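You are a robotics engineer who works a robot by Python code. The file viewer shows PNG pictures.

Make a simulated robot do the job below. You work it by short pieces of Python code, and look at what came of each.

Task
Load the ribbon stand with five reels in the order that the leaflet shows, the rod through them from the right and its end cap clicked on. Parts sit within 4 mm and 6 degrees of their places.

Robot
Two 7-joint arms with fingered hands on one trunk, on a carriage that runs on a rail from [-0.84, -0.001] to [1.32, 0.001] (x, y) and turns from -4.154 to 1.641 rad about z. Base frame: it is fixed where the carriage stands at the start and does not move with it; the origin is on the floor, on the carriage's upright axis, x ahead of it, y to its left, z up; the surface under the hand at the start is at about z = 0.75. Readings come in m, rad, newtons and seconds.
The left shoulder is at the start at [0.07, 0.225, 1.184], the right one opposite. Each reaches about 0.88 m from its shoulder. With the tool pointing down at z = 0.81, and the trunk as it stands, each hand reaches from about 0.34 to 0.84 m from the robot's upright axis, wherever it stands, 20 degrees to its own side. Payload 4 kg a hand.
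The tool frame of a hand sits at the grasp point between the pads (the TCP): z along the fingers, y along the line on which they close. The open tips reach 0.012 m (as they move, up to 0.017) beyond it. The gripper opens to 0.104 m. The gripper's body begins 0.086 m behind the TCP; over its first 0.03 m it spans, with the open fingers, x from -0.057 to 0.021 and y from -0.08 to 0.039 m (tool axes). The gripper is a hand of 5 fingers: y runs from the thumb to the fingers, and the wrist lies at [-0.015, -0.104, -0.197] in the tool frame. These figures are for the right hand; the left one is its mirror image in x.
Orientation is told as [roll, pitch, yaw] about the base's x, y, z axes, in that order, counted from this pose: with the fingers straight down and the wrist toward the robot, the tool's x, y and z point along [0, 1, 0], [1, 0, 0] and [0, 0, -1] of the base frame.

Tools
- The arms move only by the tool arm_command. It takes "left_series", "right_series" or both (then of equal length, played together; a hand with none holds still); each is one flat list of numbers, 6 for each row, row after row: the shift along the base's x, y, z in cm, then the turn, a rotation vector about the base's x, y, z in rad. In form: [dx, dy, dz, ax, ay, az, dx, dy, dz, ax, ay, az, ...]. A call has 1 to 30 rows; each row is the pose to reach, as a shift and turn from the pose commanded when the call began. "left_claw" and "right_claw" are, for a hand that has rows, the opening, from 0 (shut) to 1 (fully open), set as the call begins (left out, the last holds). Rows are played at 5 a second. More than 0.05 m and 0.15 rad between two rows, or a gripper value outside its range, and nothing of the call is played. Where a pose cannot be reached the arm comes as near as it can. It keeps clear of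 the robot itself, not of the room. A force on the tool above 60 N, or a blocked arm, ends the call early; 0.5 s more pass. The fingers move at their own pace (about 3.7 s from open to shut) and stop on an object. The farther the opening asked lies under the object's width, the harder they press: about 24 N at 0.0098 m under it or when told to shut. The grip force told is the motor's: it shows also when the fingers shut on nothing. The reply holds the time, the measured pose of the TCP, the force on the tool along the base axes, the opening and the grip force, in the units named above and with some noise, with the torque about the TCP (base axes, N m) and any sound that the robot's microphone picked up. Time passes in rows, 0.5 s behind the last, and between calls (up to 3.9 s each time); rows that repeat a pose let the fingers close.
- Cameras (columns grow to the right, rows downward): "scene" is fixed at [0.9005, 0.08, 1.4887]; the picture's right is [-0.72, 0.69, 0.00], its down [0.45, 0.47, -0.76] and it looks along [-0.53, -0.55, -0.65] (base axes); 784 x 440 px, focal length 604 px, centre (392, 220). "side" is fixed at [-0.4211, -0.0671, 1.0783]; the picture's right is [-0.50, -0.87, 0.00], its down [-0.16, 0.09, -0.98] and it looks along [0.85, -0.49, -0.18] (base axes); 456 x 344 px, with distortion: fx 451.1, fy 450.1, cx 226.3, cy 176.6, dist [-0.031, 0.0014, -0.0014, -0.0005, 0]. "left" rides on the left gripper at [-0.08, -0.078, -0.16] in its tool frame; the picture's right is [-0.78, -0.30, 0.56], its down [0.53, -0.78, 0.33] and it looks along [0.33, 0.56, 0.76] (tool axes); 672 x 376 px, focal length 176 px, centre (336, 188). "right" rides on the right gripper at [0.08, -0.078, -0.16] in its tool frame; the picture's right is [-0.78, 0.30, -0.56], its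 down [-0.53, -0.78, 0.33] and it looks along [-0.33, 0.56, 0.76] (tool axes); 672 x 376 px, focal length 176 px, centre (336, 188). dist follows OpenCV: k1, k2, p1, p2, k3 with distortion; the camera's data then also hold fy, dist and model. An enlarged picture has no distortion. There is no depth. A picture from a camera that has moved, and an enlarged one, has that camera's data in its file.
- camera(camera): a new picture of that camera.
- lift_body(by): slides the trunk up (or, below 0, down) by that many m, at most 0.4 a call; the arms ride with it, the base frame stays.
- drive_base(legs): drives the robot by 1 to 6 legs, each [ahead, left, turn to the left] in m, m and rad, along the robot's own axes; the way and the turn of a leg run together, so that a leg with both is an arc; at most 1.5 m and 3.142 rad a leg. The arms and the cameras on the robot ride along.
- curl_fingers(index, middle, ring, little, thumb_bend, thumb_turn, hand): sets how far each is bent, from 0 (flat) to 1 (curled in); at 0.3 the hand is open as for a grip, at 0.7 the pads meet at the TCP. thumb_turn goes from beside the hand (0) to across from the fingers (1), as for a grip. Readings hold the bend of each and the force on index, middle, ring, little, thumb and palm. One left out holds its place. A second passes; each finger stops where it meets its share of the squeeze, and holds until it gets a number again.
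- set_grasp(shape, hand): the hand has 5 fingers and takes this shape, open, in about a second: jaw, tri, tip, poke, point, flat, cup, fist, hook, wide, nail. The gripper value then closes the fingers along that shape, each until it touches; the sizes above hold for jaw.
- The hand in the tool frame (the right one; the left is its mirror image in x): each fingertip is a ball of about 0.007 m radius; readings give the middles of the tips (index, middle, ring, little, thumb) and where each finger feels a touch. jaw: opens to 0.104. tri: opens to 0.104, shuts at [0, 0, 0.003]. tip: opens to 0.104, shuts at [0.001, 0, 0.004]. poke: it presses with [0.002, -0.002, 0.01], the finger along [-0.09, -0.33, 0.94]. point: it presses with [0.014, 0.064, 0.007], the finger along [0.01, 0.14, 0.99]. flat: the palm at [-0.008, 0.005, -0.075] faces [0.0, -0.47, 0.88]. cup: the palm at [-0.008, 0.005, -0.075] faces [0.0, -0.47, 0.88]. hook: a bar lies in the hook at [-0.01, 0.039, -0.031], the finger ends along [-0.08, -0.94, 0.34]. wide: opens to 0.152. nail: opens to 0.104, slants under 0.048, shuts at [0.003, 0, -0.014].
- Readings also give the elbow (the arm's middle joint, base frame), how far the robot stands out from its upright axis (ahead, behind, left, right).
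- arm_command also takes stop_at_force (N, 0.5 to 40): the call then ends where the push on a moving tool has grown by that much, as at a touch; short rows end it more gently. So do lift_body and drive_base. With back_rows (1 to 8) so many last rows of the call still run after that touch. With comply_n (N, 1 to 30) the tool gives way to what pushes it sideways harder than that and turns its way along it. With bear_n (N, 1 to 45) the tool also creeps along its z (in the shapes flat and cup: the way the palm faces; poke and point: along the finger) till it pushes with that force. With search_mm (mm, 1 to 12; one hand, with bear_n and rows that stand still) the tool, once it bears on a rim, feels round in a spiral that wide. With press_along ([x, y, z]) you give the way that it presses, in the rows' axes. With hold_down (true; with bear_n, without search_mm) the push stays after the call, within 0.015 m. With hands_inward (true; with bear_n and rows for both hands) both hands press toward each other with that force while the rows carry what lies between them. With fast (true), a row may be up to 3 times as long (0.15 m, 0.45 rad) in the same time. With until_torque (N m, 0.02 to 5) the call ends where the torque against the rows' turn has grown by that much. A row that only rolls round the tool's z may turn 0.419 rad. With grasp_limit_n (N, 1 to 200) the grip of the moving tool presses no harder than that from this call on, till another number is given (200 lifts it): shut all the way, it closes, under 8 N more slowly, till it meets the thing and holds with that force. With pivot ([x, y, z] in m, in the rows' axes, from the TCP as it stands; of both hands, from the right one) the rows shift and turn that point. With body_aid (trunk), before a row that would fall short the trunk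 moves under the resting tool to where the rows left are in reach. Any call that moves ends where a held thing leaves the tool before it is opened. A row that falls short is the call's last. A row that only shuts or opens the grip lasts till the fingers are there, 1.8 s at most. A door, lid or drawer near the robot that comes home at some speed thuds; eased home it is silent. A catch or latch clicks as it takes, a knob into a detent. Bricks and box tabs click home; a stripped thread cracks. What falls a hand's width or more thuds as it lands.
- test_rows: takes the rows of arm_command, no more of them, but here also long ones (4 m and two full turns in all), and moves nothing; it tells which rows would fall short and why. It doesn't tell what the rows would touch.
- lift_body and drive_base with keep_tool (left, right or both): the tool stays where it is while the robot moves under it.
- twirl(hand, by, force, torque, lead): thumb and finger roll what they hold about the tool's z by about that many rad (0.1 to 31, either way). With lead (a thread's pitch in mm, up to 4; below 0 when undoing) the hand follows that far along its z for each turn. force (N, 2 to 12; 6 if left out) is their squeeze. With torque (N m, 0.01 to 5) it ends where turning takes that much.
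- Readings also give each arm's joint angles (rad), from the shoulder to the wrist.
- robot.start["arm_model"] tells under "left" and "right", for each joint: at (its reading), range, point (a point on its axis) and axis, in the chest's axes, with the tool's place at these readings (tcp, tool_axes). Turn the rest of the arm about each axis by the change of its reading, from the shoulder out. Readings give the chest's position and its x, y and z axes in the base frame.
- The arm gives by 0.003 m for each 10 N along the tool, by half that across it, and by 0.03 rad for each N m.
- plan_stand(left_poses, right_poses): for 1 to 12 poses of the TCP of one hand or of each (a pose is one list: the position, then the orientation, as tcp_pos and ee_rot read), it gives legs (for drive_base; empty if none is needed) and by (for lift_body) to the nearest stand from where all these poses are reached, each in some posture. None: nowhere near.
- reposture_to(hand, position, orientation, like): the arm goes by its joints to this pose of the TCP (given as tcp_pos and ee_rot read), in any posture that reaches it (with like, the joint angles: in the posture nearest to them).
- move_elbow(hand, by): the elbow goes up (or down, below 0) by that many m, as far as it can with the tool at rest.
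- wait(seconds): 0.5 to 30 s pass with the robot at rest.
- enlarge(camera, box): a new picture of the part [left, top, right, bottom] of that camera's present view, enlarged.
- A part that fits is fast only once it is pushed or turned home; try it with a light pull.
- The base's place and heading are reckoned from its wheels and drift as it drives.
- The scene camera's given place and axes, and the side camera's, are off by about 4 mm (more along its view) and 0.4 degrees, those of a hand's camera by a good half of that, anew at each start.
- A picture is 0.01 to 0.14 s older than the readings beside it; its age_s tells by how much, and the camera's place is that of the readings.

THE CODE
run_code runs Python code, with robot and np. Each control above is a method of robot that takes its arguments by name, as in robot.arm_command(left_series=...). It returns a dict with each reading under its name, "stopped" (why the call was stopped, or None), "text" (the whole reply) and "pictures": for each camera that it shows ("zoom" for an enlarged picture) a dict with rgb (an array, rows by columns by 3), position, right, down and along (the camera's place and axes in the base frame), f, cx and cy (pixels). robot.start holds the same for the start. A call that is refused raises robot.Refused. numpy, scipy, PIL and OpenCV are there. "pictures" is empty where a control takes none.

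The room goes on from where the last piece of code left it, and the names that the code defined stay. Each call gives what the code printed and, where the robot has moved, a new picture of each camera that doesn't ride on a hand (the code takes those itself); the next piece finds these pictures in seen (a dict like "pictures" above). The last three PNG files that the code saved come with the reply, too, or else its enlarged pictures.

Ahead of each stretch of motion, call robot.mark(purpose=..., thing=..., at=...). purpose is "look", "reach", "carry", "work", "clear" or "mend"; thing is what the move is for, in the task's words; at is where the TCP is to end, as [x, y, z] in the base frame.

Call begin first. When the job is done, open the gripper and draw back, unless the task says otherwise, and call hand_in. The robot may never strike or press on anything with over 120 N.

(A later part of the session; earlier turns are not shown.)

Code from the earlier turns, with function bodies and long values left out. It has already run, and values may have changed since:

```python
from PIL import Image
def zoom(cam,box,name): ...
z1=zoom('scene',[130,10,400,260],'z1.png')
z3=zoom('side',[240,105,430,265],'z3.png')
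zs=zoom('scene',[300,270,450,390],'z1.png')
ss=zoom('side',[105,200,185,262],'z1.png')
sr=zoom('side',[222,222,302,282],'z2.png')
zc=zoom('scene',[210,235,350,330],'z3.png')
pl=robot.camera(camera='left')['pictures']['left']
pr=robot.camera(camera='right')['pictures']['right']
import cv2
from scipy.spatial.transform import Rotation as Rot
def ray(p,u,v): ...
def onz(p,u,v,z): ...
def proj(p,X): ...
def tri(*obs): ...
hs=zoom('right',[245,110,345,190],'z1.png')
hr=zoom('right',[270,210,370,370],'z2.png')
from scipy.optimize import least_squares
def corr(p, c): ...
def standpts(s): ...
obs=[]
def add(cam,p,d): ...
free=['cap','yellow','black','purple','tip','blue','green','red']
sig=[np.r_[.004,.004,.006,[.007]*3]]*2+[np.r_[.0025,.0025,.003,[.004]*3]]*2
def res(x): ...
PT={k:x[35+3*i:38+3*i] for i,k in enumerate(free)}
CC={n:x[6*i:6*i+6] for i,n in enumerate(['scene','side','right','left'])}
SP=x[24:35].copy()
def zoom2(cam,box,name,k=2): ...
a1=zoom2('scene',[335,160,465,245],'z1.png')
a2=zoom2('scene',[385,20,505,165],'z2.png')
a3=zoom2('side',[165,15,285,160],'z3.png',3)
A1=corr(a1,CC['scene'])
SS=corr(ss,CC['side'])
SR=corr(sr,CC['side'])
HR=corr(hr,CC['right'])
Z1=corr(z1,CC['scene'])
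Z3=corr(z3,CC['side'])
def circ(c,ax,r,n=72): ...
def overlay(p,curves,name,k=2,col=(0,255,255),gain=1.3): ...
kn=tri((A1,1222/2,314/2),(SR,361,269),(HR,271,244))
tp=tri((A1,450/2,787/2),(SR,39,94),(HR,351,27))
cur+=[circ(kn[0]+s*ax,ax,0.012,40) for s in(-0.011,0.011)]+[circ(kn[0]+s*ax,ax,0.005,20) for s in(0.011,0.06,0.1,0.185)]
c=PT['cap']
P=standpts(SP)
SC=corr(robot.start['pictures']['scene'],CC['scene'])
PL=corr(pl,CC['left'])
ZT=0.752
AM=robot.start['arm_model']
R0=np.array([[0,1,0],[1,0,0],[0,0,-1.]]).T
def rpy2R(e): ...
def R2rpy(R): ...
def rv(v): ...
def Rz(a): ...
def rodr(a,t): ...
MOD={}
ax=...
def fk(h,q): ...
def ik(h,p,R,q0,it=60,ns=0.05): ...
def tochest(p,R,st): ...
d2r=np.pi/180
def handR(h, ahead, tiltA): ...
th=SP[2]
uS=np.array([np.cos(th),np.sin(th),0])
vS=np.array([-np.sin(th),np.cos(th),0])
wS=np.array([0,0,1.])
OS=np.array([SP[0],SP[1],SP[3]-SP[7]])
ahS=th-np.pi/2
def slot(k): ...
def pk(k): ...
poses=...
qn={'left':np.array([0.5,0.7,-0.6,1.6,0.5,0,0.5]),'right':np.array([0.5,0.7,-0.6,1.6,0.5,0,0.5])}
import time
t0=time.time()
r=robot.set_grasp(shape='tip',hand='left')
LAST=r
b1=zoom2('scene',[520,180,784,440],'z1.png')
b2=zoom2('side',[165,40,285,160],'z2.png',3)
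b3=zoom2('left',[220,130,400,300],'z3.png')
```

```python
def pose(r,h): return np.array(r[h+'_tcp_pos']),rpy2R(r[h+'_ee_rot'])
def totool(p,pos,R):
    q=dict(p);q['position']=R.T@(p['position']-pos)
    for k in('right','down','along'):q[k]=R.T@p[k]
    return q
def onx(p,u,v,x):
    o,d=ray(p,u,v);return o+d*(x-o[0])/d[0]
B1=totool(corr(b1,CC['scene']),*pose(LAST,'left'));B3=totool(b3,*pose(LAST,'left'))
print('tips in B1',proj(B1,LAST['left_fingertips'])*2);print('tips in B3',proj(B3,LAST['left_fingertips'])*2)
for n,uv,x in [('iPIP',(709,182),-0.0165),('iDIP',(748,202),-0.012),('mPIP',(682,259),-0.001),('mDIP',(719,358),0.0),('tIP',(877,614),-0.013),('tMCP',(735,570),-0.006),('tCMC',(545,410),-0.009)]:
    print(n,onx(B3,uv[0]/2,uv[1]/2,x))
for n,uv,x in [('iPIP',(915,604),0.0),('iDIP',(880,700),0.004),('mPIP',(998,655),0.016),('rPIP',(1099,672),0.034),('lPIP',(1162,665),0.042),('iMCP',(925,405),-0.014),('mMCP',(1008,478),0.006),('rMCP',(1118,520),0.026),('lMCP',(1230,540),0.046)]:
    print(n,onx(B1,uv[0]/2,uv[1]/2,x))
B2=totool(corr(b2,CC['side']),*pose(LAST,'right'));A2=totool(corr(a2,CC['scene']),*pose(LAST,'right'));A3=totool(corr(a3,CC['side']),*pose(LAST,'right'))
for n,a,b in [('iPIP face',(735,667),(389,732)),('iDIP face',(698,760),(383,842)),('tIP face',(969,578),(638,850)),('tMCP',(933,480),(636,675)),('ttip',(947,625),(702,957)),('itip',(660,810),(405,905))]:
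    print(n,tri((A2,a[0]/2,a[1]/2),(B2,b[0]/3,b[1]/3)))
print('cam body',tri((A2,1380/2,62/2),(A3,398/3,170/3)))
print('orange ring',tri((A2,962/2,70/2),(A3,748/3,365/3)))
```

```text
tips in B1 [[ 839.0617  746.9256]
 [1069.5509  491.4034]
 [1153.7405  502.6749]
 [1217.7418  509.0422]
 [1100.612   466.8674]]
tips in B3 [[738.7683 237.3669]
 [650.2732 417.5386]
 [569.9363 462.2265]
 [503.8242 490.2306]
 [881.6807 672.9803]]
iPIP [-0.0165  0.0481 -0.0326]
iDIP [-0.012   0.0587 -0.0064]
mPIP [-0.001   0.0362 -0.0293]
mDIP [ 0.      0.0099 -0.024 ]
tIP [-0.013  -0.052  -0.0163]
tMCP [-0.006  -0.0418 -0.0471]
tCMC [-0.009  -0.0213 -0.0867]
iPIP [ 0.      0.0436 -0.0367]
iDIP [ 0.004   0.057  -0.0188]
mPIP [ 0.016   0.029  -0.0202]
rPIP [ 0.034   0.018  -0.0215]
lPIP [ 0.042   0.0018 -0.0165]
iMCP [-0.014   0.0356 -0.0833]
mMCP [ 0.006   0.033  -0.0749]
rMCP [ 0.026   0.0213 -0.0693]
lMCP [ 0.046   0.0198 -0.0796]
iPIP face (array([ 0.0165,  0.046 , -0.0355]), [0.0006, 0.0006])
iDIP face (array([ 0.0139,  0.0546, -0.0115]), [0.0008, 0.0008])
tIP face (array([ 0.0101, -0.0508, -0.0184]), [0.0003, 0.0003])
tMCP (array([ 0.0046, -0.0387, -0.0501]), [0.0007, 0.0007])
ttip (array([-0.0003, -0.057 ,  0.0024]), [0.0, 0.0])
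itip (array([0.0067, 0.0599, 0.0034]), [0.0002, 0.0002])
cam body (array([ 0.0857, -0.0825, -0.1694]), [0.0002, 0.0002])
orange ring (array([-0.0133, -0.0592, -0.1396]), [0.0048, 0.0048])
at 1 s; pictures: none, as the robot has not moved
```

```python
def seg(a,b,ra,rb,n=4):
    a=np.array(a);b=np.array(b);return [np.r_[a+(b-a)*t,ra+(rb-ra)*t] for t in np.linspace(0,1,n)]
def handmodel(h,shape,w):
    y=w/2+0.007;S=[];N=[]
    def add(n,l):
        S.extend(l);N.extend([n]*len(l))
    zt=0.009-0.006*((y-0.033)/0.026)**2
    def finger(n,mcp,tipx,dz=0):
        mcp=np.array(mcp);tip=np.array([tipx,y,zt+dz]);pip=mcp+(tip-mcp)*0.48+[0,0.002,0];dip=mcp+(tip-mcp)*0.79+[0,0.0015,0]
        add(n+'tip',seg(tip,dip,.007,.0075,3));add(n,seg(dip,pip,.0085,.0095)+seg(pip,mcp,.0095,.0105,5))
    finger('idx',[0.013,0.031,-0.070],0.001 if shape=='tip' else 0.006)
    def curled(n,mcp,pip,dip,tip): add(n,seg(mcp,pip,.0105,.0095)+seg(pip,dip,.0095,.009)+seg(dip,tip,.008,.007,3))
    if shape=='tip': curled('mid',[-0.006,0.033,-0.068],[-0.008,0.032,-0.027],[-0.008,0.008,-0.025],[-0.0086,-0.0045,-0.042])
    else: finger('mid',[-0.006,0.033,-0.068],-0.011,0.001)
    if shape=='jaw':
        finger('ring',[-0.026,0.028,-0.071],-0.028,-0.003);finger('lit',[-0.046,0.02,-0.078],-0.043,-0.02)
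    else:
        curled('ring',[-0.026,0.028,-0.071],[-0.026,0.026,-0.031],[-0.025,0.003,-0.032],[-0.025,-0.008,-0.05])
        curled('lit',[-0.046,0.02,-0.078],[-0.042,0.02,-0.042],[-0.04,0,-0.041],[-0.037,-0.009,-0.057])
    cmc=np.array([0.009,-0.021,-0.087]);tip=np.array([0,-y-0.001,zt-0.001]);mcp=cmc+(tip-cmc)*0.43+[0,-0.003,0];ip=cmc+(tip-cmc)*0.78+[0,-0.001,0]
    add('thtip',seg(tip,ip,.008,.008,3));add('thumb',seg(ip,mcp,.0095,.011)+seg(mcp,cmc,.012,.015))
    for xx in(0.005,-0.017,-0.04): add('palm',seg([xx,0.02,-0.083],[xx*0.7-0.004,-0.035,-0.12],.018,.026))
    add('wrist',seg([-0.015,-0.055,-0.135],[-0.015,-0.075,-0.16],.042,.045,2)+[np.array([-0.015,-0.104,-0.197,0.058])])
    add('cam',[np.array([0.086,-0.083,-0.169,0.025])]+seg([0.02,-0.075,-0.16],[0.08,-0.083,-0.169],.01,.01))
    S=np.array(S)
    if h=='left':S[:,0]*=-1
    return S,N
def sdbox(X,c,R,hs):
    q=abs((X-c)@R)-hs;return np.linalg.norm(np.maximum(q,0),axis=1)+np.minimum(q.max(1),0)
def sdcyl(X,c,a,r,hl):
    d=X-c;t=d@a;q=np.c_[np.linalg.norm(d-np.outer(t,a),axis=1)-r,abs(t)-hl];return np.linalg.norm(np.maximum(q,0),axis=1)+np.minimum(q.max(1),0)
REEL={k:(np.r_[PT[k][:2],ZT+0.0125],wS.copy()) for k in['red','yellow','green','blue','purple','black']}
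ROD=[np.array([0.1873,-0.5285,0.7735]),np.array([1.,0,0])];CAP=[np.r_[PT['cap'][:2],ZT+0.009],wS.copy()]
def world(reels=None):
    RS=np.c_[uS,vS,wS];I=np.eye(3);W={}
    W['table']=lambda X:sdbox(X,np.array([0.3,-0.65,ZT-0.02]),I,np.array([1.5,0.368,0.02]))
    W['wallL']=lambda X:sdbox(X,OS+0.081*uS-0.0123*wS,RS,np.array([.005,.032,.030]))
    W['wallR']=lambda X:sdbox(X,OS-0.081*uS-0.0123*wS,RS,np.array([.005,.032,.030]))
    W['base']=lambda X:sdbox(X,OS-0.035*wS,RS,np.array([.087,.045,.008]))
    W['div']=lambda X:np.min([sdbox(X,OS+(k-1.5)*0.031*uS-0.0255*wS,RS,np.array([.0015,.028,.015])) for k in range(4)],0)
    for k,(c,a) in (reels or REEL).items(): W[k]=lambda X,c=c,a=a:sdcyl(X,c,a,0.0275,0.0125)
    W['rod']=lambda X:np.minimum(sdcyl(X,ROD[0]+0.093*ROD[1],ROD[1],0.005,0.093),sdcyl(X,ROD[0]-0.01*ROD[1],ROD[1],0.011,0.01))
    W['cradle']=lambda X:np.min([sdbox(X,np.array([xx,-0.528,ZT+0.011]),I,np.array([.005,.015,.011])) for xx in(0.223,0.3225)]+[sdbox(X,np.array([0.2727,-0.528,ZT+0.002]),I,np.array([.06,.015,.002]))],0)
    W['cap']=lambda X:sdcyl(X,CAP[0],CAP[1],0.011,0.009)
    a=np.array([0.999,0.037,0]);b=np.array([0.018,-0.48,0.877]);RL=np.c_[a,b,np.cross(a,b)]
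    W['leaflet']=lambda X:sdbox(X,np.array([0.3744,-0.77,0.885]),RL,np.array([.21,.15,.002]))
    W['box']=lambda X:sdbox(X,np.array([0.95,-0.5,ZT+0.027]),I,np.array([.2,.185,.027]))
    return W
def clear(h,shape,w,p,R,reels=None,skip=(),top=5):
    S,N=handmodel(h,shape,w);X=S[:,:3]@R.T+p;out=[]
    for k,f in world(reels).items():
        if k in skip: continue
        d=f(X)-S[:,3];i=d.argmin();out.append((round(d[i]*1000,1),k,N[i]))
    return sorted(out)[:top]
SLOT={'red':0,'yellow':1,'green':2,'blue':3,'purple':4}
def plan(k,ahead,tA,h='left',hz=0.0148,off=0.001,pitch=0):
    R=handR(h,ahead*d2r,tA*d2r);g=np.array([0.002 if h=='left' else -0.002,0,0.009])
    lean=-R[:,2].copy();lean[2]=0;lean/=np.linalg.norm(lean)
    c=REEL[k][0];p=np.r_[c[:2],ZT+hz]+off*lean-R@g
    ct=R.T@(c-p);R2=rv(uS*pitch*d2r)@handR(h,ahS,(tA-90 if tA>0 else tA+90)*d2r)
    return p,R,slot(SLOT[k])-R2@ct,R2,ct,R.T@wS
PLN={'purple':(-165,-45),'blue':(-150,-45),'red':(-80,45),'yellow':(-128,45),'green':(-60,45)}
st=dict(REEL);LP=[]
for k,(ah,tA) in PLN.items():
    p,R,p2,R2,ct,nt=plan(k,ah,tA)
    print(k,'pick',clear('left','tri',0.072,p,R,st,[k]));print('    place',clear('left','tri',0.054,p2,R2,st,[k]))
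    st[k]=(slot(SLOT[k]),uS);LP+=[(k,p,R),(k+'_s',p2,R2)]
def score(stn,LP,h='left',pr=False):
    worst=9
    for n,p,R in LP:
        q,e=ik(h,*tochest(p,R,stn),qn[h],it=35);rg=MOD[h][5];Ps=fk(h,q)[2]
        mg=np.minimum(q-rg[:,0],rg[:,1]-q).min();dd=min(np.linalg.norm((Ps[3]+(Ps[5]-Ps[3])*t)[:2]) for t in np.linspace(0,1,6))
        s=min(mg,(dd-0.17)*6,(q[3]-0.45))-e*50;worst=min(worst,s)
        if pr:print(n.ljust(9),q.round(2),round(e,4),round(mg,2),round(dd,2),Ps[3].round(2),Ps[5].round(2))
    return worst
resu=sorted([(round(score((xb,ps,zc),LP),2),xb,ps,zc) for xb in(0.15,0.22,0.29,0.36) for ps in(-1.1,-1.3,-1.5,-1.7) for zc in(1.183,1.25)],reverse=True);print(resu[:14]);score(resu[0][1:],LP,pr=True)
```

```text
purple pick [(np.float64(2.8), 'table', 'idxtip'), (np.float64(12.5), 'rod', 'thumb'), (np.float64(39.6), 'black', 'thtip'), (np.float64(41.1), 'cradle', 'thumb'), (np.float64(96.3), 'leaflet', 'midtip')]
    place [(np.float64(2.6), 'div', 'midtip'), (np.float64(3.8), 'wallR', 'idxtip'), (np.float64(13.9), 'base', 'midtip'), (np.float64(28.3), 'wallL', 'palm'), (np.float64(29.3), 'table', 'midtip')]
blue pick [(np.float64(2.8), 'table', 'idxtip'), (np.float64(3.7), 'yellow', 'idx'), (np.float64(20.8), 'red', 'thumb'), (np.float64(27.6), 'wallR', 'cam'), (np.float64(38.5), 'leaflet', 'midtip')]
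    place [(np.float64(2.6), 'div', 'midtip'), (np.float64(7.0), 'wallL', 'palm'), (np.float64(9.8), 'purple', 'idxtip'), (np.float64(13.9), 'base', 'midtip'), (np.float64(29.3), 'table', 'midtip')]
red pick [(np.float64(1.4), 'table', 'midtip'), (np.float64(25.1), 'green', 'palm'), (np.float64(25.9), 'wallL', 'wrist'), (np.float64(36.0), 'cap', 'thumb'), (np.float64(57.6), 'base', 'wrist')]
    place [(np.float64(2.4), 'wallL', 'midtip'), (np.float64(3.3), 'div', 'idxtip'), (np.float64(15.3), 'base', 'idxtip'), (np.float64(18.8), 'blue', 'thumb'), (np.float64(30.7), 'table', 'idxtip')]
yellow pick [(np.float64(1.4), 'table', 'midtip'), (np.float64(11.9), 'rod', 'thtip'), (np.float64(24.7), 'black', 'idxtip'), (np.float64(29.9), 'cradle', 'thtip'), (np.float64(37.0), 'leaflet', 'palm')]
    place [(np.float64(3.3), 'div', 'idxtip'), (np.float64(6.6), 'blue', 'idx'), (np.float64(8.5), 'red', 'midtip'), (np.float64(15.3), 'base', 'idxtip'), (np.float64(18.8), 'purple', 'thumb')]
green pick [(np.float64(1.4), 'table', 'midtip'), (np.float64(15.7), 'box', 'palm'), (np.float64(80.4), 'base', 'thtip'), (np.float64(84.1), 'cap', 'thtip'), (np.float64(86.6), 'wallL', 'wrist')]
    place [(np.float64(-1.4), 'blue', 'thumb'), (np.float64(3.3), 'div', 'idxtip'), (np.float64(6.6), 'purple', 'idx'), (np.float64(8.5), 'yellow', 'midtip'), (np.float64(15.3), 'base', 'idxtip')]
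[(np.float64(0.32), 0.29, -1.7, 1.25), (np.float64(0.3), 0.22, -1.7, 1.25), (np.float64(0.27), 0.15, -1.7, 1.25), (np.float64(0.22), 0.29, -1.5, 1.183), (np.float64(0.19), 0.22, -1.5, 1.183), (np.float64(0.17), 0.15, -1.5, 1.183), (np.float64(0.15), 0.36, -1.7, 1.183), (np.float64(0.14), 0.36, -1.7, 1.25), (np.float64(0.13), 0.29, -1.7, 1.183), (np.float64(0.1), 0.36, -1.5, 1.183), (np.float64(0.1), 0.22, -1.7, 1.183), (np.float64(0.09), 0.15, -1.7, 1.183), (np.float64(0.08), 0.29, -1.5, 1.25), (np.float64(0.03), 0.36, -1.5, 1.25)]
purple    [ 0.61  0.1  -1.18  1.25 -0.16 -0.72 -0.05] 0.0 0.5 0.36 [ 0.27  0.24 -0.27] [ 0.45 -0.02 -0.33]
purple_s  [-0.05  1.28 -0.93  2.01  0.96  0.05  0.81] 0.0 0.51 0.44 [ 0.08  0.55 -0.11] [ 0.24  0.37 -0.32]
blue      [ 0.43  0.62 -0.97  1.59 -0.11 -0.69  0.04] 0.0 0.92 0.44 [ 0.2   0.41 -0.25] [ 0.43  0.2  -0.33]
blue_s    [ 0.08  1.35 -1.08  1.96  0.66  0.15  1.15] 0.0 0.56 0.47 [ 0.09  0.55 -0.09] [ 0.25  0.4  -0.32]
red       [-0.04  0.79 -0.42  1.64  0.96 -0.34  0.75] 0.0 0.87 0.46 [ 0.08  0.46 -0.25] [ 0.37  0.37 -0.35]
red_s     [-0.45  0.43 -0.4   2.19 -0.75 -1.29  0.3 ] 0.0 0.32 0.28 [-0.05  0.36 -0.29] [ 0.23  0.19 -0.3 ]
yellow    [ 1.21  0.51 -2.2   0.91  0.25  0.71  2.01] 0.0 0.37 0.52 [ 0.35  0.38 -0.12] [ 0.57  0.31 -0.35]
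yellow_s  [-0.43  0.37 -0.47  2.18 -0.82 -1.33  0.3 ] 0.0 0.33 0.26 [-0.05  0.34 -0.3 ] [ 0.22  0.16 -0.3 ]
green     [-0.26  0.77 -0.04  1.57  0.94 -0.32  0.82] 0.0 0.89 0.46 [ 0.03  0.46 -0.24] [ 0.33  0.46 -0.35]
green_s   [-0.41  0.31 -0.54  2.16 -0.9  -1.37  0.29] 0.0 0.35 0.24 [-0.04  0.32 -0.31] [ 0.22  0.13 -0.3 ]
at 1 s; pictures: none, as the robot has not moved
```

```python
def cl(*a,**k): return [(float(d),n,m) for d,n,m in clear(*a,**k)]
for k,ahs,tA,gone in [('purple',(-175,-160,-145,-130),-45,[]),('blue',(-175,-167,-160,-150),-45,['purple']),('red',(-100,-90,-80,-70),45,['purple','blue']),('yellow',(-135,-128,-120,-112),45,['purple','blue','red']),('green',(-70,-55,-40,-25),45,['purple','blue','red','yellow'])]:
    st=dict(REEL)
    for g in gone: st[g]=(slot(SLOT[g]),uS)
    for ah in ahs:
        p,R,p2,R2,ct,nt=plan(k,ah,tA);print(k,ah,cl('left','tri',0.072,p,R,st,[k,'table'],3))
PLN={'purple':(-160,-45),'blue':(-163,-45),'red':(-80,45),'yellow':(-122,45),'green':(-45,45)}
LP=[]
for k,(ah,tA) in PLN.items():
    p,R,p2,R2,ct,nt=plan(k,ah,tA);LP+=[(k,p,R),(k+'_s',p2,R2)]
    if k in('red','green'):LP+=[(k+'_u',p2+[0,0,0.06],R2)]
resu=sorted([(float(round(score((xb,ps,zc),LP),2)),xb,ps,zc) for xb in(0.18,0.24,0.3,0.35) for ps in(-1.55,-1.7,-1.85) for zc in(1.24,1.28)],reverse=True);print(resu[:14]);score(resu[0][1:],LP,pr=True)
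```

```text
purple -175 [(15.4, 'rod', 'thumb'), (34.3, 'black', 'thtip'), (39.1, 'cradle', 'thumb')]
purple -160 [(12.2, 'rod', 'thumb'), (41.6, 'cradle', 'thumb'), (42.7, 'black', 'thtip')]
purple -145 [(13.1, 'rod', 'thumb'), (39.8, 'cradle', 'thtip'), (53.4, 'black', 'thtip')]
purple -130 [(14.8, 'rod', 'thumb'), (41.9, 'cradle', 'thtip'), (64.8, 'black', 'thtip')]
blue -175 [(0.0, 'yellow', 'idx'), (18.3, 'red', 'thumb'), (36.8, 'rod', 'idx')]
blue -167 [(-0.3, 'yellow', 'idx'), (18.6, 'red', 'thumb'), (26.0, 'purple', 'cam')]
blue -160 [(1.0, 'yellow', 'idx'), (19.4, 'red', 'thumb'), (20.1, 'wallR', 'cam')]
blue -150 [(3.7, 'yellow', 'idx'), (20.8, 'red', 'thumb'), (27.6, 'wallR', 'cam')]
red -100 [(28.1, 'green', 'palm'), (32.4, 'cap', 'thtip'), (57.5, 'wallL', 'wrist')]
red -90 [(26.7, 'green', 'palm'), (33.5, 'cap', 'thumb'), (39.0, 'wallL', 'wrist')]
red -80 [(25.1, 'green', 'palm'), (25.9, 'wallL', 'wrist'), (36.0, 'cap', 'thumb')]
red -70 [(19.1, 'wallL', 'wrist'), (29.1, 'green', 'palm'), (37.1, 'cap', 'lit')]
yellow -135 [(15.5, 'rod', 'thtip'), (21.9, 'black', 'idxtip'), (31.3, 'leaflet', 'palm')]
yellow -128 [(11.9, 'rod', 'thtip'), (24.7, 'black', 'idxtip'), (29.9, 'cradle', 'thtip')]
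yellow -120 [(8.4, 'rod', 'thtip'), (24.6, 'cradle', 'thtip'), (28.9, 'black', 'idxtip')]
yellow -112 [(5.6, 'rod', 'thtip'), (19.3, 'cradle', 'thtip'), (33.8, 'black', 'idxtip')]
green -70 [(10.7, 'box', 'palm'), (79.9, 'base', 'thtip'), (88.7, 'cap', 'thtip')]
green -55 [(18.6, 'box', 'palm'), (76.9, 'wallL', 'wrist'), (81.4, 'base', 'thtip')]
green -40 [(31.2, 'box', 'palm'), (47.2, 'wallL', 'wrist'), (49.3, 'red', 'wrist')]
green -25 [(23.0, 'wallL', 'wrist'), (23.8, 'red', 'wrist'), (37.9, 'yellow', 'wrist')]
[(0.24, 0.3, -1.7, 1.28), (0.22, 0.24, -1.7, 1.28), (0.21, 0.35, -1.85, 1.28), (0.2, 0.3, -1.55, 1.24), (0.2, 0.18, -1.7, 1.28), (0.19, 0.3, -1.55, 1.28), (0.18, 0.3, -1.85, 1.28), (0.17, 0.35, -1.7, 1.28), (0.17, 0.35, -1.7, 1.24), (0.17, 0.24, -1.55, 1.24), (0.16, 0.24, -1.55, 1.28), (0.16, 0.24, -1.85, 1.28), (0.16, 0.18, -1.85, 1.28), (0.14, 0.18, -1.55, 1.24)]
purple    [ 0.56 -0.02 -1.11  1.08 -0.33 -0.69  0.05] 0.0 0.38 0.33 [ 0.26  0.2  -0.28] [ 0.45 -0.05 -0.36]
purple_s  [-0.    1.2  -1.    1.92  0.94  0.06  0.78] 0.0 0.59 0.43 [ 0.08  0.54 -0.14] [ 0.25  0.36 -0.35]
blue      [ 0.51  0.67 -1.11  1.48 -0.01 -0.41 -0.05] 0.0 1.03 0.46 [ 0.21  0.42 -0.24] [ 0.44  0.23 -0.36]
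blue_s    [ 0.13  1.27 -1.16  1.88  0.73  0.17  1.06] 0.0 0.64 0.46 [ 0.09  0.54 -0.12] [ 0.25  0.39 -0.35]
red       [ 0.01  0.75 -0.5   1.55  0.97 -0.27  0.72] 0.0 0.96 0.46 [ 0.09  0.45 -0.25] [ 0.37  0.36 -0.38]
red_s     [-0.44  0.38 -0.41  2.09 -0.81 -1.22  0.35] 0.0 0.43 0.27 [-0.05  0.34 -0.3 ] [ 0.23  0.18 -0.33]
red_u     [-0.42  0.44 -0.42  2.27 -0.73 -1.38  0.24] 0.0 0.24 0.28 [-0.04  0.36 -0.29] [ 0.23  0.18 -0.27]
yellow    [ 1.15  0.49 -2.18  0.9   0.38  0.61  1.92] 0.0 0.38 0.51 [ 0.35  0.37 -0.14] [ 0.55  0.3  -0.38]
yellow_s  [-0.42  0.33 -0.48  2.08 -0.87 -1.27  0.35] 0.0 0.44 0.25 [-0.05  0.33 -0.3 ] [ 0.22  0.15 -0.33]
green     [-0.23  0.29  0.26  1.6   0.47 -0.49  0.86] 0.0 0.69 0.33 [ 0.02  0.33 -0.32] [ 0.32  0.41 -0.38]
green_s   [-0.4   0.27 -0.55  2.05 -0.94 -1.31  0.36] 0.0 0.46 0.23 [-0.04  0.31 -0.31] [ 0.22  0.12 -0.33]
green_u   [-0.38  0.29 -0.57  2.24 -0.9  -1.45  0.22] 0.0 0.28 0.23 [-0.04  0.31 -0.31] [ 0.22  0.12 -0.27]
at 1 s; pictures: none, as the robot has not moved
```

```python
def brief(r,h='left'):
    global LAST
    LAST=r
    print('t',r['time'],'stopped',r['stopped'],{k[len(h)+1:]:v for k,v in r.items() if k.startswith(h)},'base',r['robot x, y, heading'],'chest',r['chest position'],{k:v for k,v in r.items() if k not in robot.start and k!='pictures'})
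robot.mark(purpose='reach',thing='purple reel',at=[0.145,-0.603,0.77])
r=robot.set_grasp(shape='tri',hand='left');brief(r)
r=robot.lift_body(by=0.085);print(r['stopped'])
r=robot.drive_base(legs=[[0.303,0,0],[0,0,-1.65]]);print(r['text']);LAST=r
pl=robot.camera(camera='left')['pictures']['left'];pr=robot.camera(camera='right')['pictures']['right']
pts=[np.array([v]) for v in list(standpts(SP).values())+list(PT.values())]
overlay(corr(pl,CC['left']),pts,'z1.png');overlay(corr(pr,CC['right']),pts,'z2.png')
```

```text
t 1.8 stopped None {'tcp_pos': [0.5604, -0.0167, 1.0869], 'ee_rot': [-0.001, 0.001, -0.002], 'force': [0.3, 0.6, 0.4], 'moment': [-0.02, 0.0, -0.04], 'width': 0.098, 'grip_force': 0.2, 'shape': 'tri', 'bend': [0.31, 0.36, 0.95, 0.96, 0.3, 0.97], 'finger forces': [0.1, 0.1, 0.0, 0.0, 0.1, 0.0], 'fingertips': [[-0.009, 0.0593, 0.0027], [0.0084, 0.0508, 0.0041], [0.025, -0.0076, -0.0553], [0.0365, -0.0075, -0.0627], [0.0001, -0.0604, 0.0023]], 'joint angles': [1.386, 0.194, -1.045, 1.724, 0.764, -1.899, 1.162], 'elbow': [0.4052, 0.2706, 1.1345]} base [-0.0031, 0.0001, -0.002] chest [0.0006, -0.0005, 1.1831] {}
None
time: 9.4
left_tcp_pos: [0.222, -0.5559, 1.1712]
left_ee_rot: [0.003, 0.001, -1.676]
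left_force: [0.2, 0.0, 0.0]
left_moment: [0.02, -0.02, -0.01]
left_width: 0.1012
left_grip_force: 0.1
left_shape: tri
left_bend: [0.31, 0.3, 0.95, 0.96, 0.3, 0.97]
left_finger forces: [0.0, 0.1, 0.0, 0.0, 0.0, 0.0]
left_fingertips: [[-0.009, 0.0593, 0.0027], [0.0091, 0.0585, 0.0037], [0.025, -0.0076, -0.0553], [0.0365, -0.0075, -0.0627], [0.0001, -0.0604, 0.0023]]
left_joint angles: [1.388, 0.194, -1.049, 1.723, 0.766, -1.897, 1.162]
left_elbow: [0.5298, -0.4273, 1.2178]
right_tcp_pos: [-0.167, -0.234, 1.0709]
right_ee_rot: [0.002, -0.001, -1.676]
right_force: [0.2, -0.1, 0.8]
right_moment: [-0.02, -0.03, 0.01]
right_width: 0.1037
right_grip_force: 0.1
right_shape: jaw
right_bend: [0.3, 0.3, 0.3, 0.3, 0.3, 0.97]
right_finger forces: [0.1, 0.0, 0.0, 0.1, 0.0, 0.1]
right_fingertips: [[0.0062, 0.0576, 0.0032], [-0.011, 0.0585, 0.0043], [-0.0274, 0.0589, 0.0003], [-0.0432, 0.0575, -0.0195], [-0.0007, -0.0586, 0.0018]]
right_joint angles: [0.382, 2.522, -1.126, 2.484, 0.44, -0.009, 1.491]
right_elbow: [-0.1333, 0.0678, 1.5181]
trunk travel left (down, up): [-0.764, 0.176]
robot x, y, heading: [0.297, 0.0021, -1.673]
stands out: [0.638, 0.257, 1.247, 1.365]
chest position: [0.298, 0.0009, 1.2683]
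chest axes: [[-0.1046, -0.9945, 0.0002], [0.9945, -0.1046, 0.0003], [-0.0003, 0.0002, 1.0]]
at 9 s; pictures: scene, side, z1.png, z2.png
```

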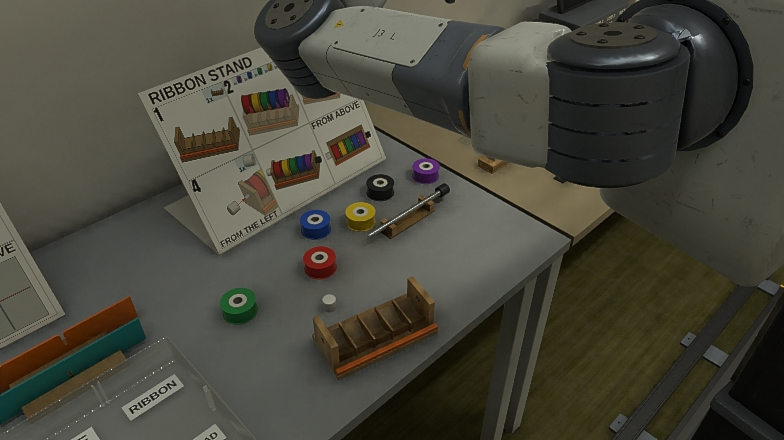

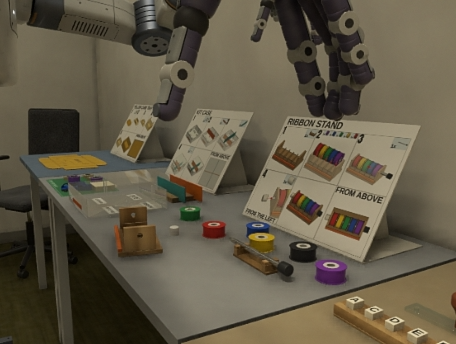

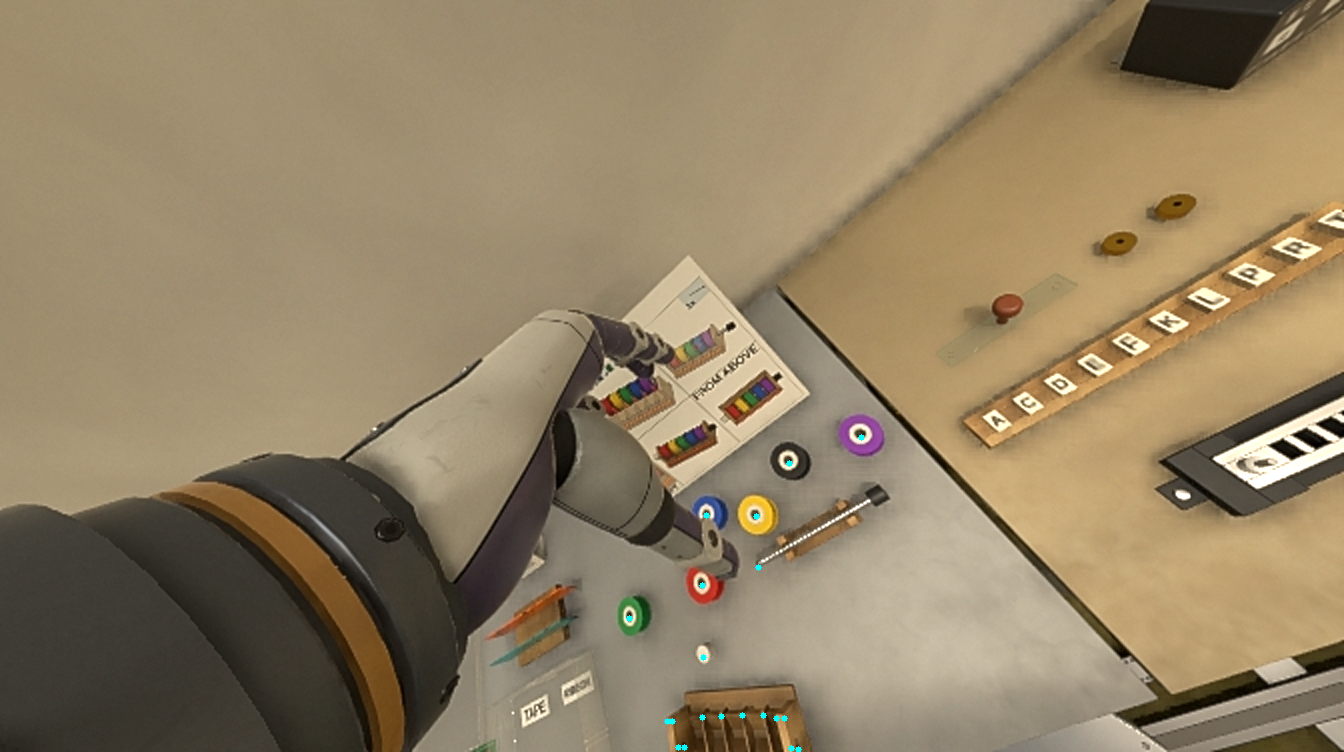

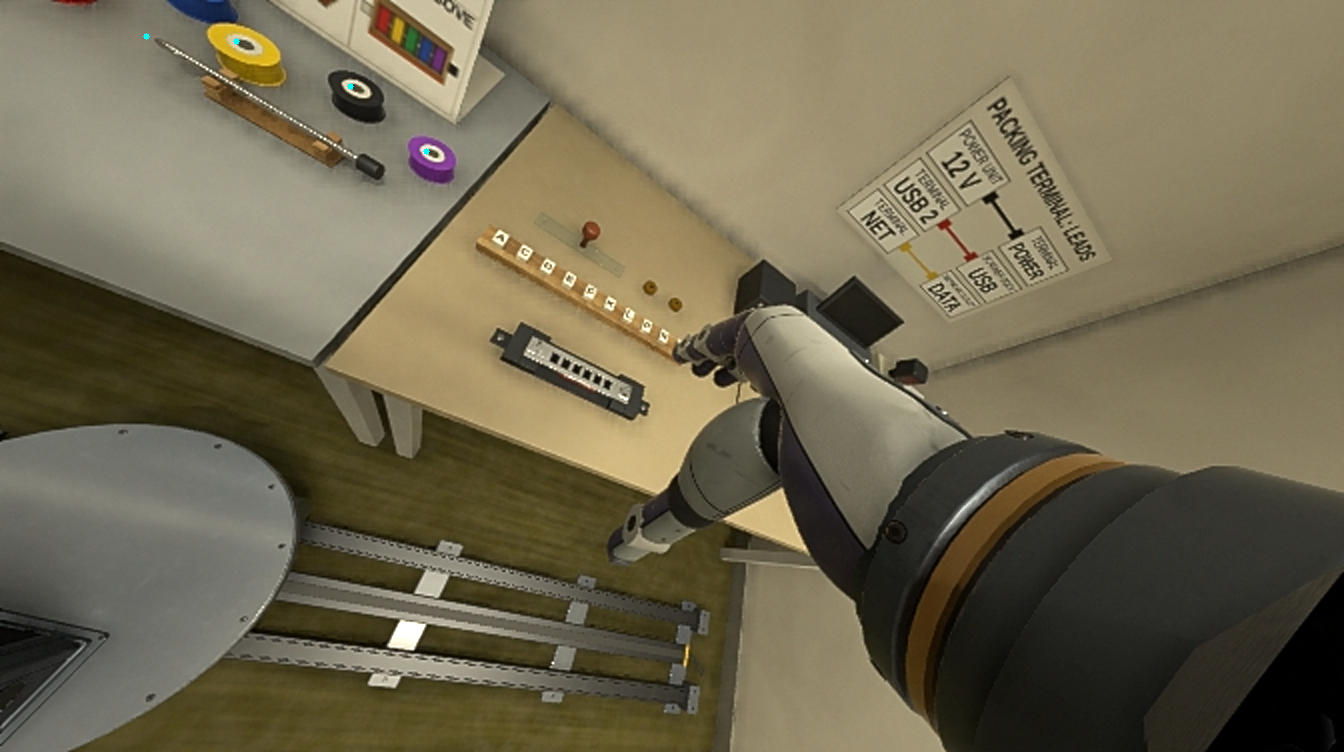

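```python
CAMS=['scene','side','right','left']
def lite(p): return {k:v for k,v in p.items() if k!='rgb'}
OBS=[(CAMS[c],0,lite(p),k,uv,1.0) for c,p,k,uv in obs]
EP=1;ODO={0:np.zeros(3),1:np.zeros(3)};BASE={0:np.zeros(3),1:np.array([0.297,0,0])}
def o2w(p,e=None,od=None):
    e=EP if e is None else e;od=ODO[e] if od is None else od
    return Rz(od[2])@(np.array(p)-BASE[e])+BASE[e]+[od[0],od[1],0]
def w2o(p): od=ODO[EP];return Rz(-od[2])@(np.array(p)-BASE[EP]-[od[0],od[1],0])+BASE[EP]
def wcam(cam,p,e=None,c=None,od=None):
    e=EP if e is None else e;q=corr(p,CC[cam] if c is None else c)
    if cam in('left','right'):
        od=ODO[e] if od is None else od;q['position']=o2w(q['position'],e,od);Q=Rz(od[2])
        for k in('right','down','along'):q[k]=Q@q[k]
    return q
def wpose(h,r=None):
    p,R=pose(r or LAST,h);return o2w(p),Rz(ODO[EP][2])@R
def snap(cam): return robot.camera(camera=cam)['pictures'][cam]
def zoomat(cam,X,rad,full=None):
    full=full or snap(cam);q=wcam(cam,full);H,W=full['rgb'].shape[:2]
    if (X-q['position'])@q['along']<0.03: return None
    uv=proj(q,circ(X,X-q['position'],rad,16));c=proj(q,X)[0]
    if not(0<c[0]<W and 0<c[1]<H): return None
    lo=uv.min(0);hi=uv.max(0);m=np.maximum((np.array([W,H])/6-(hi-lo))/2,0);lo-=m;hi+=m
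    box=[int(max(lo[0],0)),int(max(lo[1],0)),int(min(hi[0]+1,W)),int(min(hi[1]+1,H))]
    return robot.enlarge(camera=cam,box=box)['pictures']['zoom']
from scipy.ndimage import map_coordinates,gaussian_filter1d
def samp(img,uv): return map_coordinates(img,[uv[:,1]-0.5,uv[:,0]-0.5],order=1,mode='nearest')
def hub(q,c,n,search=0.008):
    # centre of the white hub ring in the plane (c,n)
    n=n/np.linalg.norm(n);a=np.cross(n,[0.3,0.5,0.81]);a/=np.linalg.norm(a);b=np.cross(n,a)
    g=q['rgb'].min(2).astype(float);t=np.linspace(0,2*np.pi,60,endpoint=False);D=np.outer(np.cos(t),a)+np.outer(np.sin(t),b)
    best=max((np.mean(samp(g,proj(q,c+i*a+j*b+0.012*D))-0.5*samp(g,proj(q,c+i*a+j*b+0.016*D))-0.5*samp(g,proj(q,c+i*a+j*b+0.005*D))),i,j) for i in np.arange(-search,search+1e-9,0.001) for j in np.arange(-search,search+1e-9,0.001))
    c=c+best[1]*a+best[2]*b;rs=np.arange(0.0105,0.0175,0.0001);E=[]
    for d,tt in zip(D,t):
        s=gaussian_filter1d(samp(g,proj(q,c+np.outer(rs,d))),3,order=1);i=s.argmin()
        if -s[i]>1.5 and 2<i<len(rs)-3:E.append(rs[i]*np.array([np.cos(tt),np.sin(tt)]))
    if len(E)<35: return None
    E=np.array(E);f=least_squares(lambda x:np.linalg.norm(E-x[:2],axis=1)-x[2],[0,0,0.0138],loss='cauchy',f_scale=0.0002,x_scale=0.001)
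    if np.mean(abs(f.fun)<0.0004)<0.8: return None
    return c+f.x[0]*a+f.x[1]*b,f.x[2]
ONT=['yellow','black','purple','blue','green','red']
def hubobs(cam,keys=None):
    full=snap(cam)
    for k in keys or ONT:
        z=zoomat(cam,PT[k],0.03,full)
        if z is None: continue
        q=wcam(cam,z);hh=hub(q,PT[k],wS)
        if hh is None: continue
        dist=np.linalg.norm(hh[0]-q['position']);cs=(hh[0]-q['position'])@q['along']/dist
        sg=q['f']/cs**1.5*(np.hypot(0.0003/dist,0.0008) if cam in('left','right') else 0.0002)
        OBS.append((cam,EP,lite(z),k,proj(q,hh[0])[0],sg));print(cam,k,((hh[0]-PT[k])*1000).round(1),round(hh[1]*1000,2))
EXTRA=[]
def ba(pr=True):
    global SP,uS,vS,OS,ahS,ZT
    eps=[e for e in ODO if e]
    x0=np.r_[np.concatenate([CC[c] for c in CAMS]),SP,np.concatenate([PT[k] for k in free]),np.concatenate([ODO[e] for e in eps])];n0=35+3*len(free)
    def res(x):
        P=standpts(x[24:35])
        for i,k in enumerate(free):P[k]=x[35+3*i:38+3*i]
        od={0:np.zeros(3),**{e:x[n0+3*i:n0+3*i+3] for i,e in enumerate(eps)}};r=[];ch={}
        for cam,e,p,k,uv,sg in OBS:
            c=CAMS.index(cam);key=(cam,e,tuple(p['position']),tuple(p['along']))
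            if key not in ch: ch[key]=wcam(cam,p,e,x[6*c:6*c+6],od[e])
            q={**ch[key],'f':p['f'],'cx':p['cx'],'cy':p['cy']};r+=list((proj(q,P[k])[0]-uv)/sg)
        for c in range(4): r+=list(x[6*c:6*c+6]/sig[c])
        for k in ['black','purple','blue','green','red']: r.append((P[k][2]-P['yellow'][2])/0.0001)
        for e in eps: r+=list(od[e]/[0.01,0.004,0.02])
        for f in EXTRA: r+=list(f(x,P,od))
        return np.array(r)
    s=least_squares(res,x0,x_scale=0.01,loss='soft_l1',f_scale=2);x=s.x
    for i,c in enumerate(CAMS):CC[c]=x[6*i:6*i+6]
    SP=x[24:35]
    for i,k in enumerate(free):PT[k]=x[35+3*i:38+3*i]
    for i,e in enumerate(eps):ODO[e]=x[n0+3*i:n0+3*i+3]
    th=SP[2];uS=np.array([np.cos(th),np.sin(th),0]);vS=np.array([-np.sin(th),np.cos(th),0]);OS=np.array([SP[0],SP[1],SP[3]-SP[7]]);ahS=th-np.pi/2;ZT=PT['yellow'][2]-0.025
    for k in ONT: REEL[k]=(PT[k]-[0,0,0.0125],wS.copy())
    sd=np.sqrt(np.diag(np.linalg.inv(s.jac.T@s.jac)))
    if pr: print('rms',np.sqrt(np.mean(s.fun**2)).round(2),'ZT',round(ZT,4),'OS',OS,'sd',sd[24:28],'ODO',ODO[EP]);print(x[:24].reshape(4,6),'sd left',sd[18:24])
for c in CAMS: hubobs(c)
ba()
```

```text
scene yellow [0.3 0.4 0. ] 13.89
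scene black [-0.1  0.1  0. ] 14.0
scene purple [-0.3 -0.   0. ] 13.98
scene blue [-0.   0.5  0. ] 14.0
scene green [ 0.  -0.3  0. ] 13.95
scene red [0.1 0.1 0. ] 13.95
side yellow [-0.2 -0.4  0. ] 14.0
side black [-0.1 -1.3  0. ] 14.06
side purple [-0.5 -2.   0. ] 14.09
side blue [ 0.3 -0.5  0. ] 14.1
side green [-0.9  0.1  0. ] 13.92
side red [-0.7 -0.1  0. ] 13.97
right yellow [-5.9 -2.5  0. ] 13.87
right black [-5.9 -3.5  0. ] 14.02
right purple [-6.1 -4.3  0. ] 14.03
left yellow [-0.5 -3.8  0. ] 13.86
left black [-0.9 -4.4  0. ] 14.0
left purple [-1.4 -4.8  0. ] 13.99
left blue [-0.7 -3.7  0. ] 14.04
left green [-0.7 -3.8  0. ] 13.91
left red [-0.8 -3.9  0. ] 13.96
rms 0.62 ZT 0.7527 OS [ 0.5024 -0.3665  0.7957] sd [0.0021 0.0018 0.0026 0.0027] ODO [-0.0002  0.0043  0.0011]
[[ 0.0008 -0.0012  0.001   0.0044  0.0013 -0.0029]
 [-0.0004  0.0009  0.0005 -0.0007 -0.0008 -0.0017]
 [ 0.0015  0.0004 -0.0063  0.0002 -0.0027  0.0035]
 [ 0.0029 -0.0002  0.0033 -0.0035 -0.0041 -0.    ]] sd left [0.0023 0.0019 0.0022 0.0031 0.0031 0.0026]
at 9 s; pictures: 054_zoom.png, 055_zoom.png, 056_zoom.png
```

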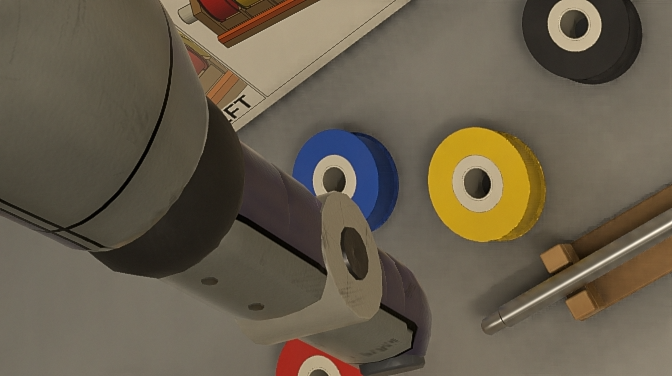

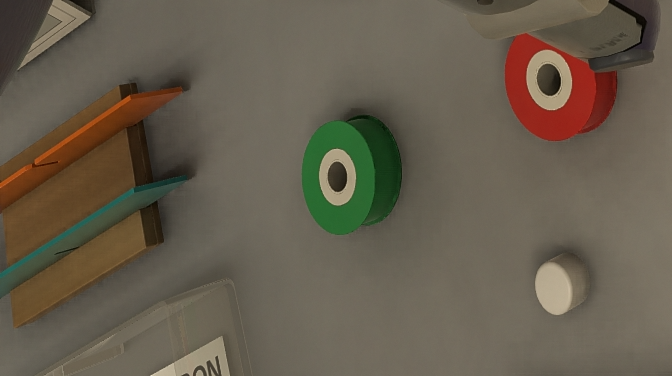

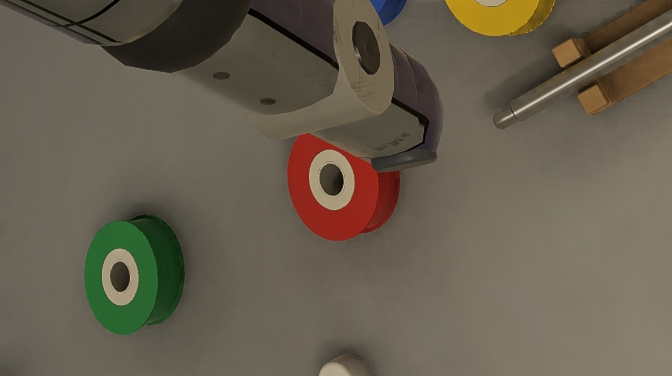

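```python
from scipy.interpolate import PchipInterpolator
from scipy.spatial.transform import RotationSpline,Slerp
def path(h,wps,vs=0.042,va=0.135,nmin=2,start=None,smooth=True):
    W=[start or wpose(h)]+list(wps)
    d=[max(np.linalg.norm(b[0]-a[0])/vs,np.linalg.norm(Rot.from_matrix(b[1]@a[1].T).as_rotvec())/va,1e-3) for a,b in zip(W,W[1:])]
    s=np.r_[0,np.cumsum(d)];Pp=np.array([w[0] for w in W]);sl=Slerp(s,Rot.from_matrix([w[1] for w in W]))
    f=PchipInterpolator(s,Pp) if smooth else (lambda t:np.array([np.interp(t,s,Pp[:,i]) for i in range(3)]).T)
    n=max(nmin,int(np.ceil(s[-1])))
    while True:
        v=np.minimum(1,np.minimum(np.arange(n)+0.7,np.arange(n)[::-1]+0.6)/2.2);t=np.clip(np.cumsum(v)/v.sum()*s[-1],0,s[-1])
        out=list(zip(f(t),sl(t).as_matrix()));A=[W[0]]+out
        if all(np.linalg.norm(b[0]-a[0])<min(0.049,vs*1.17) and np.linalg.norm(Rot.from_matrix(b[1]@a[1].T).as_rotvec())<0.147 for a,b in zip(A,A[1:])):return out
        n+=1
def rows(h,P,start=None):
    p0,Ra=start or wpose(h);Q=Rz(-ODO[EP][2])
    return [float(v) for p,R in P for v in np.r_[100*Q@(p-p0),Q@Rot.from_matrix(R@Ra.T).as_rotvec()]]
def test(h,P):
    r=robot.test_rows(**{h+'_series':rows(h,P)});print(len(P),'rows:',r['text']);return r
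def go(h,P,claw=None,**kw):
    a={h+'_series':rows(h,P)}
    if claw is not None:a[h+'_claw']=float(claw)
    r=robot.arm_command(**a,**kw);brief(r,h);p,R=wpose(h)
    print('  err mm',((p-P[-1][0])*1000).round(1),'deg',(Rot.from_matrix(R@P[-1][1].T).as_rotvec()/d2r).round(2));return r
def mark(pu,th,p): robot.mark(purpose=pu,thing=th,at=[float(round(v,4)) for v in w2o(p)])
def pathclear(h,shape,w,P,skip=()):
    best={}
    for i,(p,R) in enumerate(P):
        for d,k,n in cl(h,shape,w,p,R,None,skip,4):
            if k not in best or d<best[k][0]:best[k]=(d,k,n,i)
    return sorted(best.values())[:5]
import inspect
_hm=handmodel
def handmodel(h,shape,w):
    S,N=_hm(h,shape,w)
    if shape=='tri':
        for i,n in enumerate(N):
            if n[:3] in('idx','mid'): S[i,0]+=(1 if h=='right' else -1)*0.0025*(S[i,2]+0.07)/0.079
    return S,N
G=np.array([0,0,0.008])
def plan(k,ahead,tA,h='left',hz=0.0148,off=0.001,pitch=0):
    R=handR(h,ahead*d2r,tA*d2r)
    lean=-R[:,2].copy();lean[2]=0;lean/=np.linalg.norm(lean)
    c=REEL[k][0];p=np.r_[c[:2],ZT+hz]+off*lean-R@G
    ct=R.T@(c-p);R2=rv(uS*pitch*d2r)@handR(h,ahS,(tA-90 if tA>0 else tA+90)*d2r)
    return p,R,slot(SLOT[k])-R2@ct,R2,ct,R.T@wS
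ROD[0]=ROD[0]+(PT['tip']-np.array([0.3734,-0.528,0.7739]));CAP[0]=np.r_[PT['cap'][:2],ZT+0.009]
p,R,p2,R2,ct,nt=plan('purple',-160,-45)
P=path('left',[(p+[0,0,0.05],R)]);test('left',P);print(pathclear('left','tri',0.09,P))
P2=P[3::4]+[P[-1],(p,R)]+path('left',[(p+[0,0,0.06],R),(p2+[0,0,0.08],R2),(p2,R2)],start=(p,R))[::2]+[(p2,R2)];test('left',P2)
```

```text
12 rows: every row is in reach
left fingertips at the last pose, as now bent (base frame): [[0.084, -0.617, 0.815], [0.088, -0.63, 0.827], [0.14, -0.579, 0.88], [0.142, -0.581, 0.893], [0.198, -0.582, 0.822]]
[(36.5, 'purple', 'idxtip', 11), (51.2, 'rod', 'thumb', 11), (53.4, 'table', 'idxtip', 11), (53.8, 'black', 'thtip', 11), (61.1, 'cradle', 'thtip', 10)]
15 rows: every row is in reach
left fingertips at the last pose, as now bent (base frame): [[0.428, -0.414, 0.807], [0.44, -0.417, 0.794], [0.507, -0.365, 0.824], [0.519, -0.367, 0.821], [0.463, -0.3, 0.802]]
at 9 s; pictures: scene, side
```

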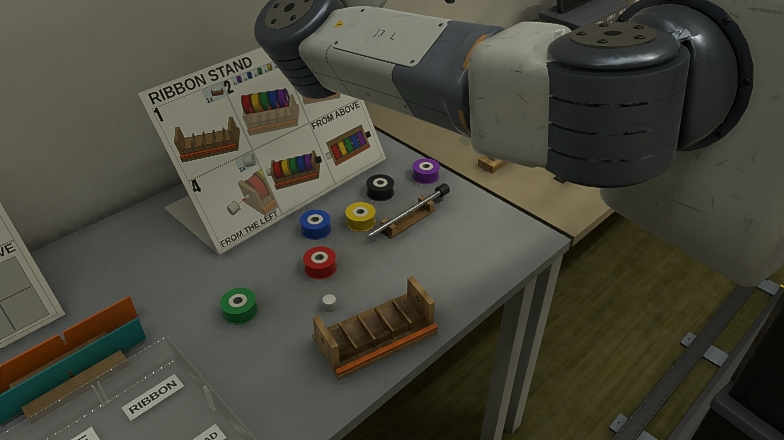

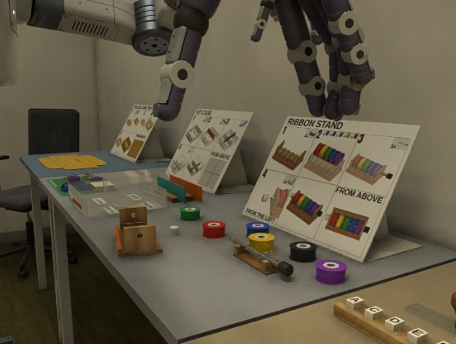

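```python
mark('reach','purple reel',p)
P=path('left',[(p+[0,0,0.035],R)])
r=go('left',P,claw=0.70)
hubobs('left');ba()
def tipsw(h,r=None):
    r=r or LAST;p,R=wpose(h,r);return np.array(r[h+'_fingertips'])@R.T+p
def view(cam,X,rad,name,h='left',extra=(),k=None,tips=(0,1,4)):
    z=zoomat(cam,np.array(X),rad)
    if z is None: print('not in view',cam);return None
    q=wcam(cam,z);cur=[circ(t,t-q['position'],0.007,28) for t in tipsw(h)[list(tips)]]+list(extra)
    overlay(q,cur,name,k or (3 if cam=='side' else 2));q['raw']=z;return q
X=wpose('left')[0]-[0,0,0.015]
q1=view('scene',X,0.06,'z1.png');q2=view('side',X,0.06,'z2.png');q3=view('left',X,0.06,'z3.png')
```

```text
t 12.5 stopped None {'tcp_pos': [0.1406, -0.6008, 0.8068], 'ee_rot': [0.783, -0.002, -2.794], 'force': [0.7, 0.0, 0.1], 'moment': [0.02, 0.04, 0.01], 'width': 0.0722, 'grip_force': 0.1, 'shape': 'tri', 'bend': [0.42, 0.42, 0.95, 0.96, 0.42, 0.99], 'finger forces': [0.0, 0.1, 0.0, 0.1, 0.1, 0.1], 'fingertips': [[-0.0093, 0.0433, 0.0039], [0.0083, 0.0442, 0.0039], [0.025, -0.0076, -0.0553], [0.0365, -0.0075, -0.0627], [0.001, -0.0436, 0.0029]], 'joint angles': [1.07, 0.03, -1.864, 1.194, 0.037, -0.84, 0.621], 'elbow': [0.476, -0.3811, 1.1007], "joints allow a turn about the tool's z of": [1.396, -1.047]} base [0.297, 0.0021, -1.673] chest [0.2985, 0.0007, 1.2688] {"left joints allow a turn about the tool's z of": [1.396, -1.047]}
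  err mm [ 0.3 -0.2 -1.4] deg [ 0.09  0.15 -0.02]
left black [-6.  10.6  0. ] 13.25
left purple [0.2 9.7 0. ] 13.17
rms 0.66 ZT 0.7477 OS [ 0.5032 -0.3694  0.7912] sd [0.0016 0.0014 0.0024 0.0018] ODO [-0.0018  0.0018  0.0001]
[[-0.0019 -0.0001 -0.0021  0.0041  0.0018 -0.0021]
 [ 0.0017  0.0031 -0.0059 -0.0019  0.0013 -0.0006]
 [ 0.0027  0.0035 -0.0054 -0.0007 -0.0039  0.005 ]
 [ 0.0028  0.0012  0.003   0.0003 -0.0049 -0.0016]] sd left [0.0017 0.0015 0.0018 0.0025 0.0031 0.0025]
at 12 s; pictures: scene, side, z1.png, z2.png, z3.png
```

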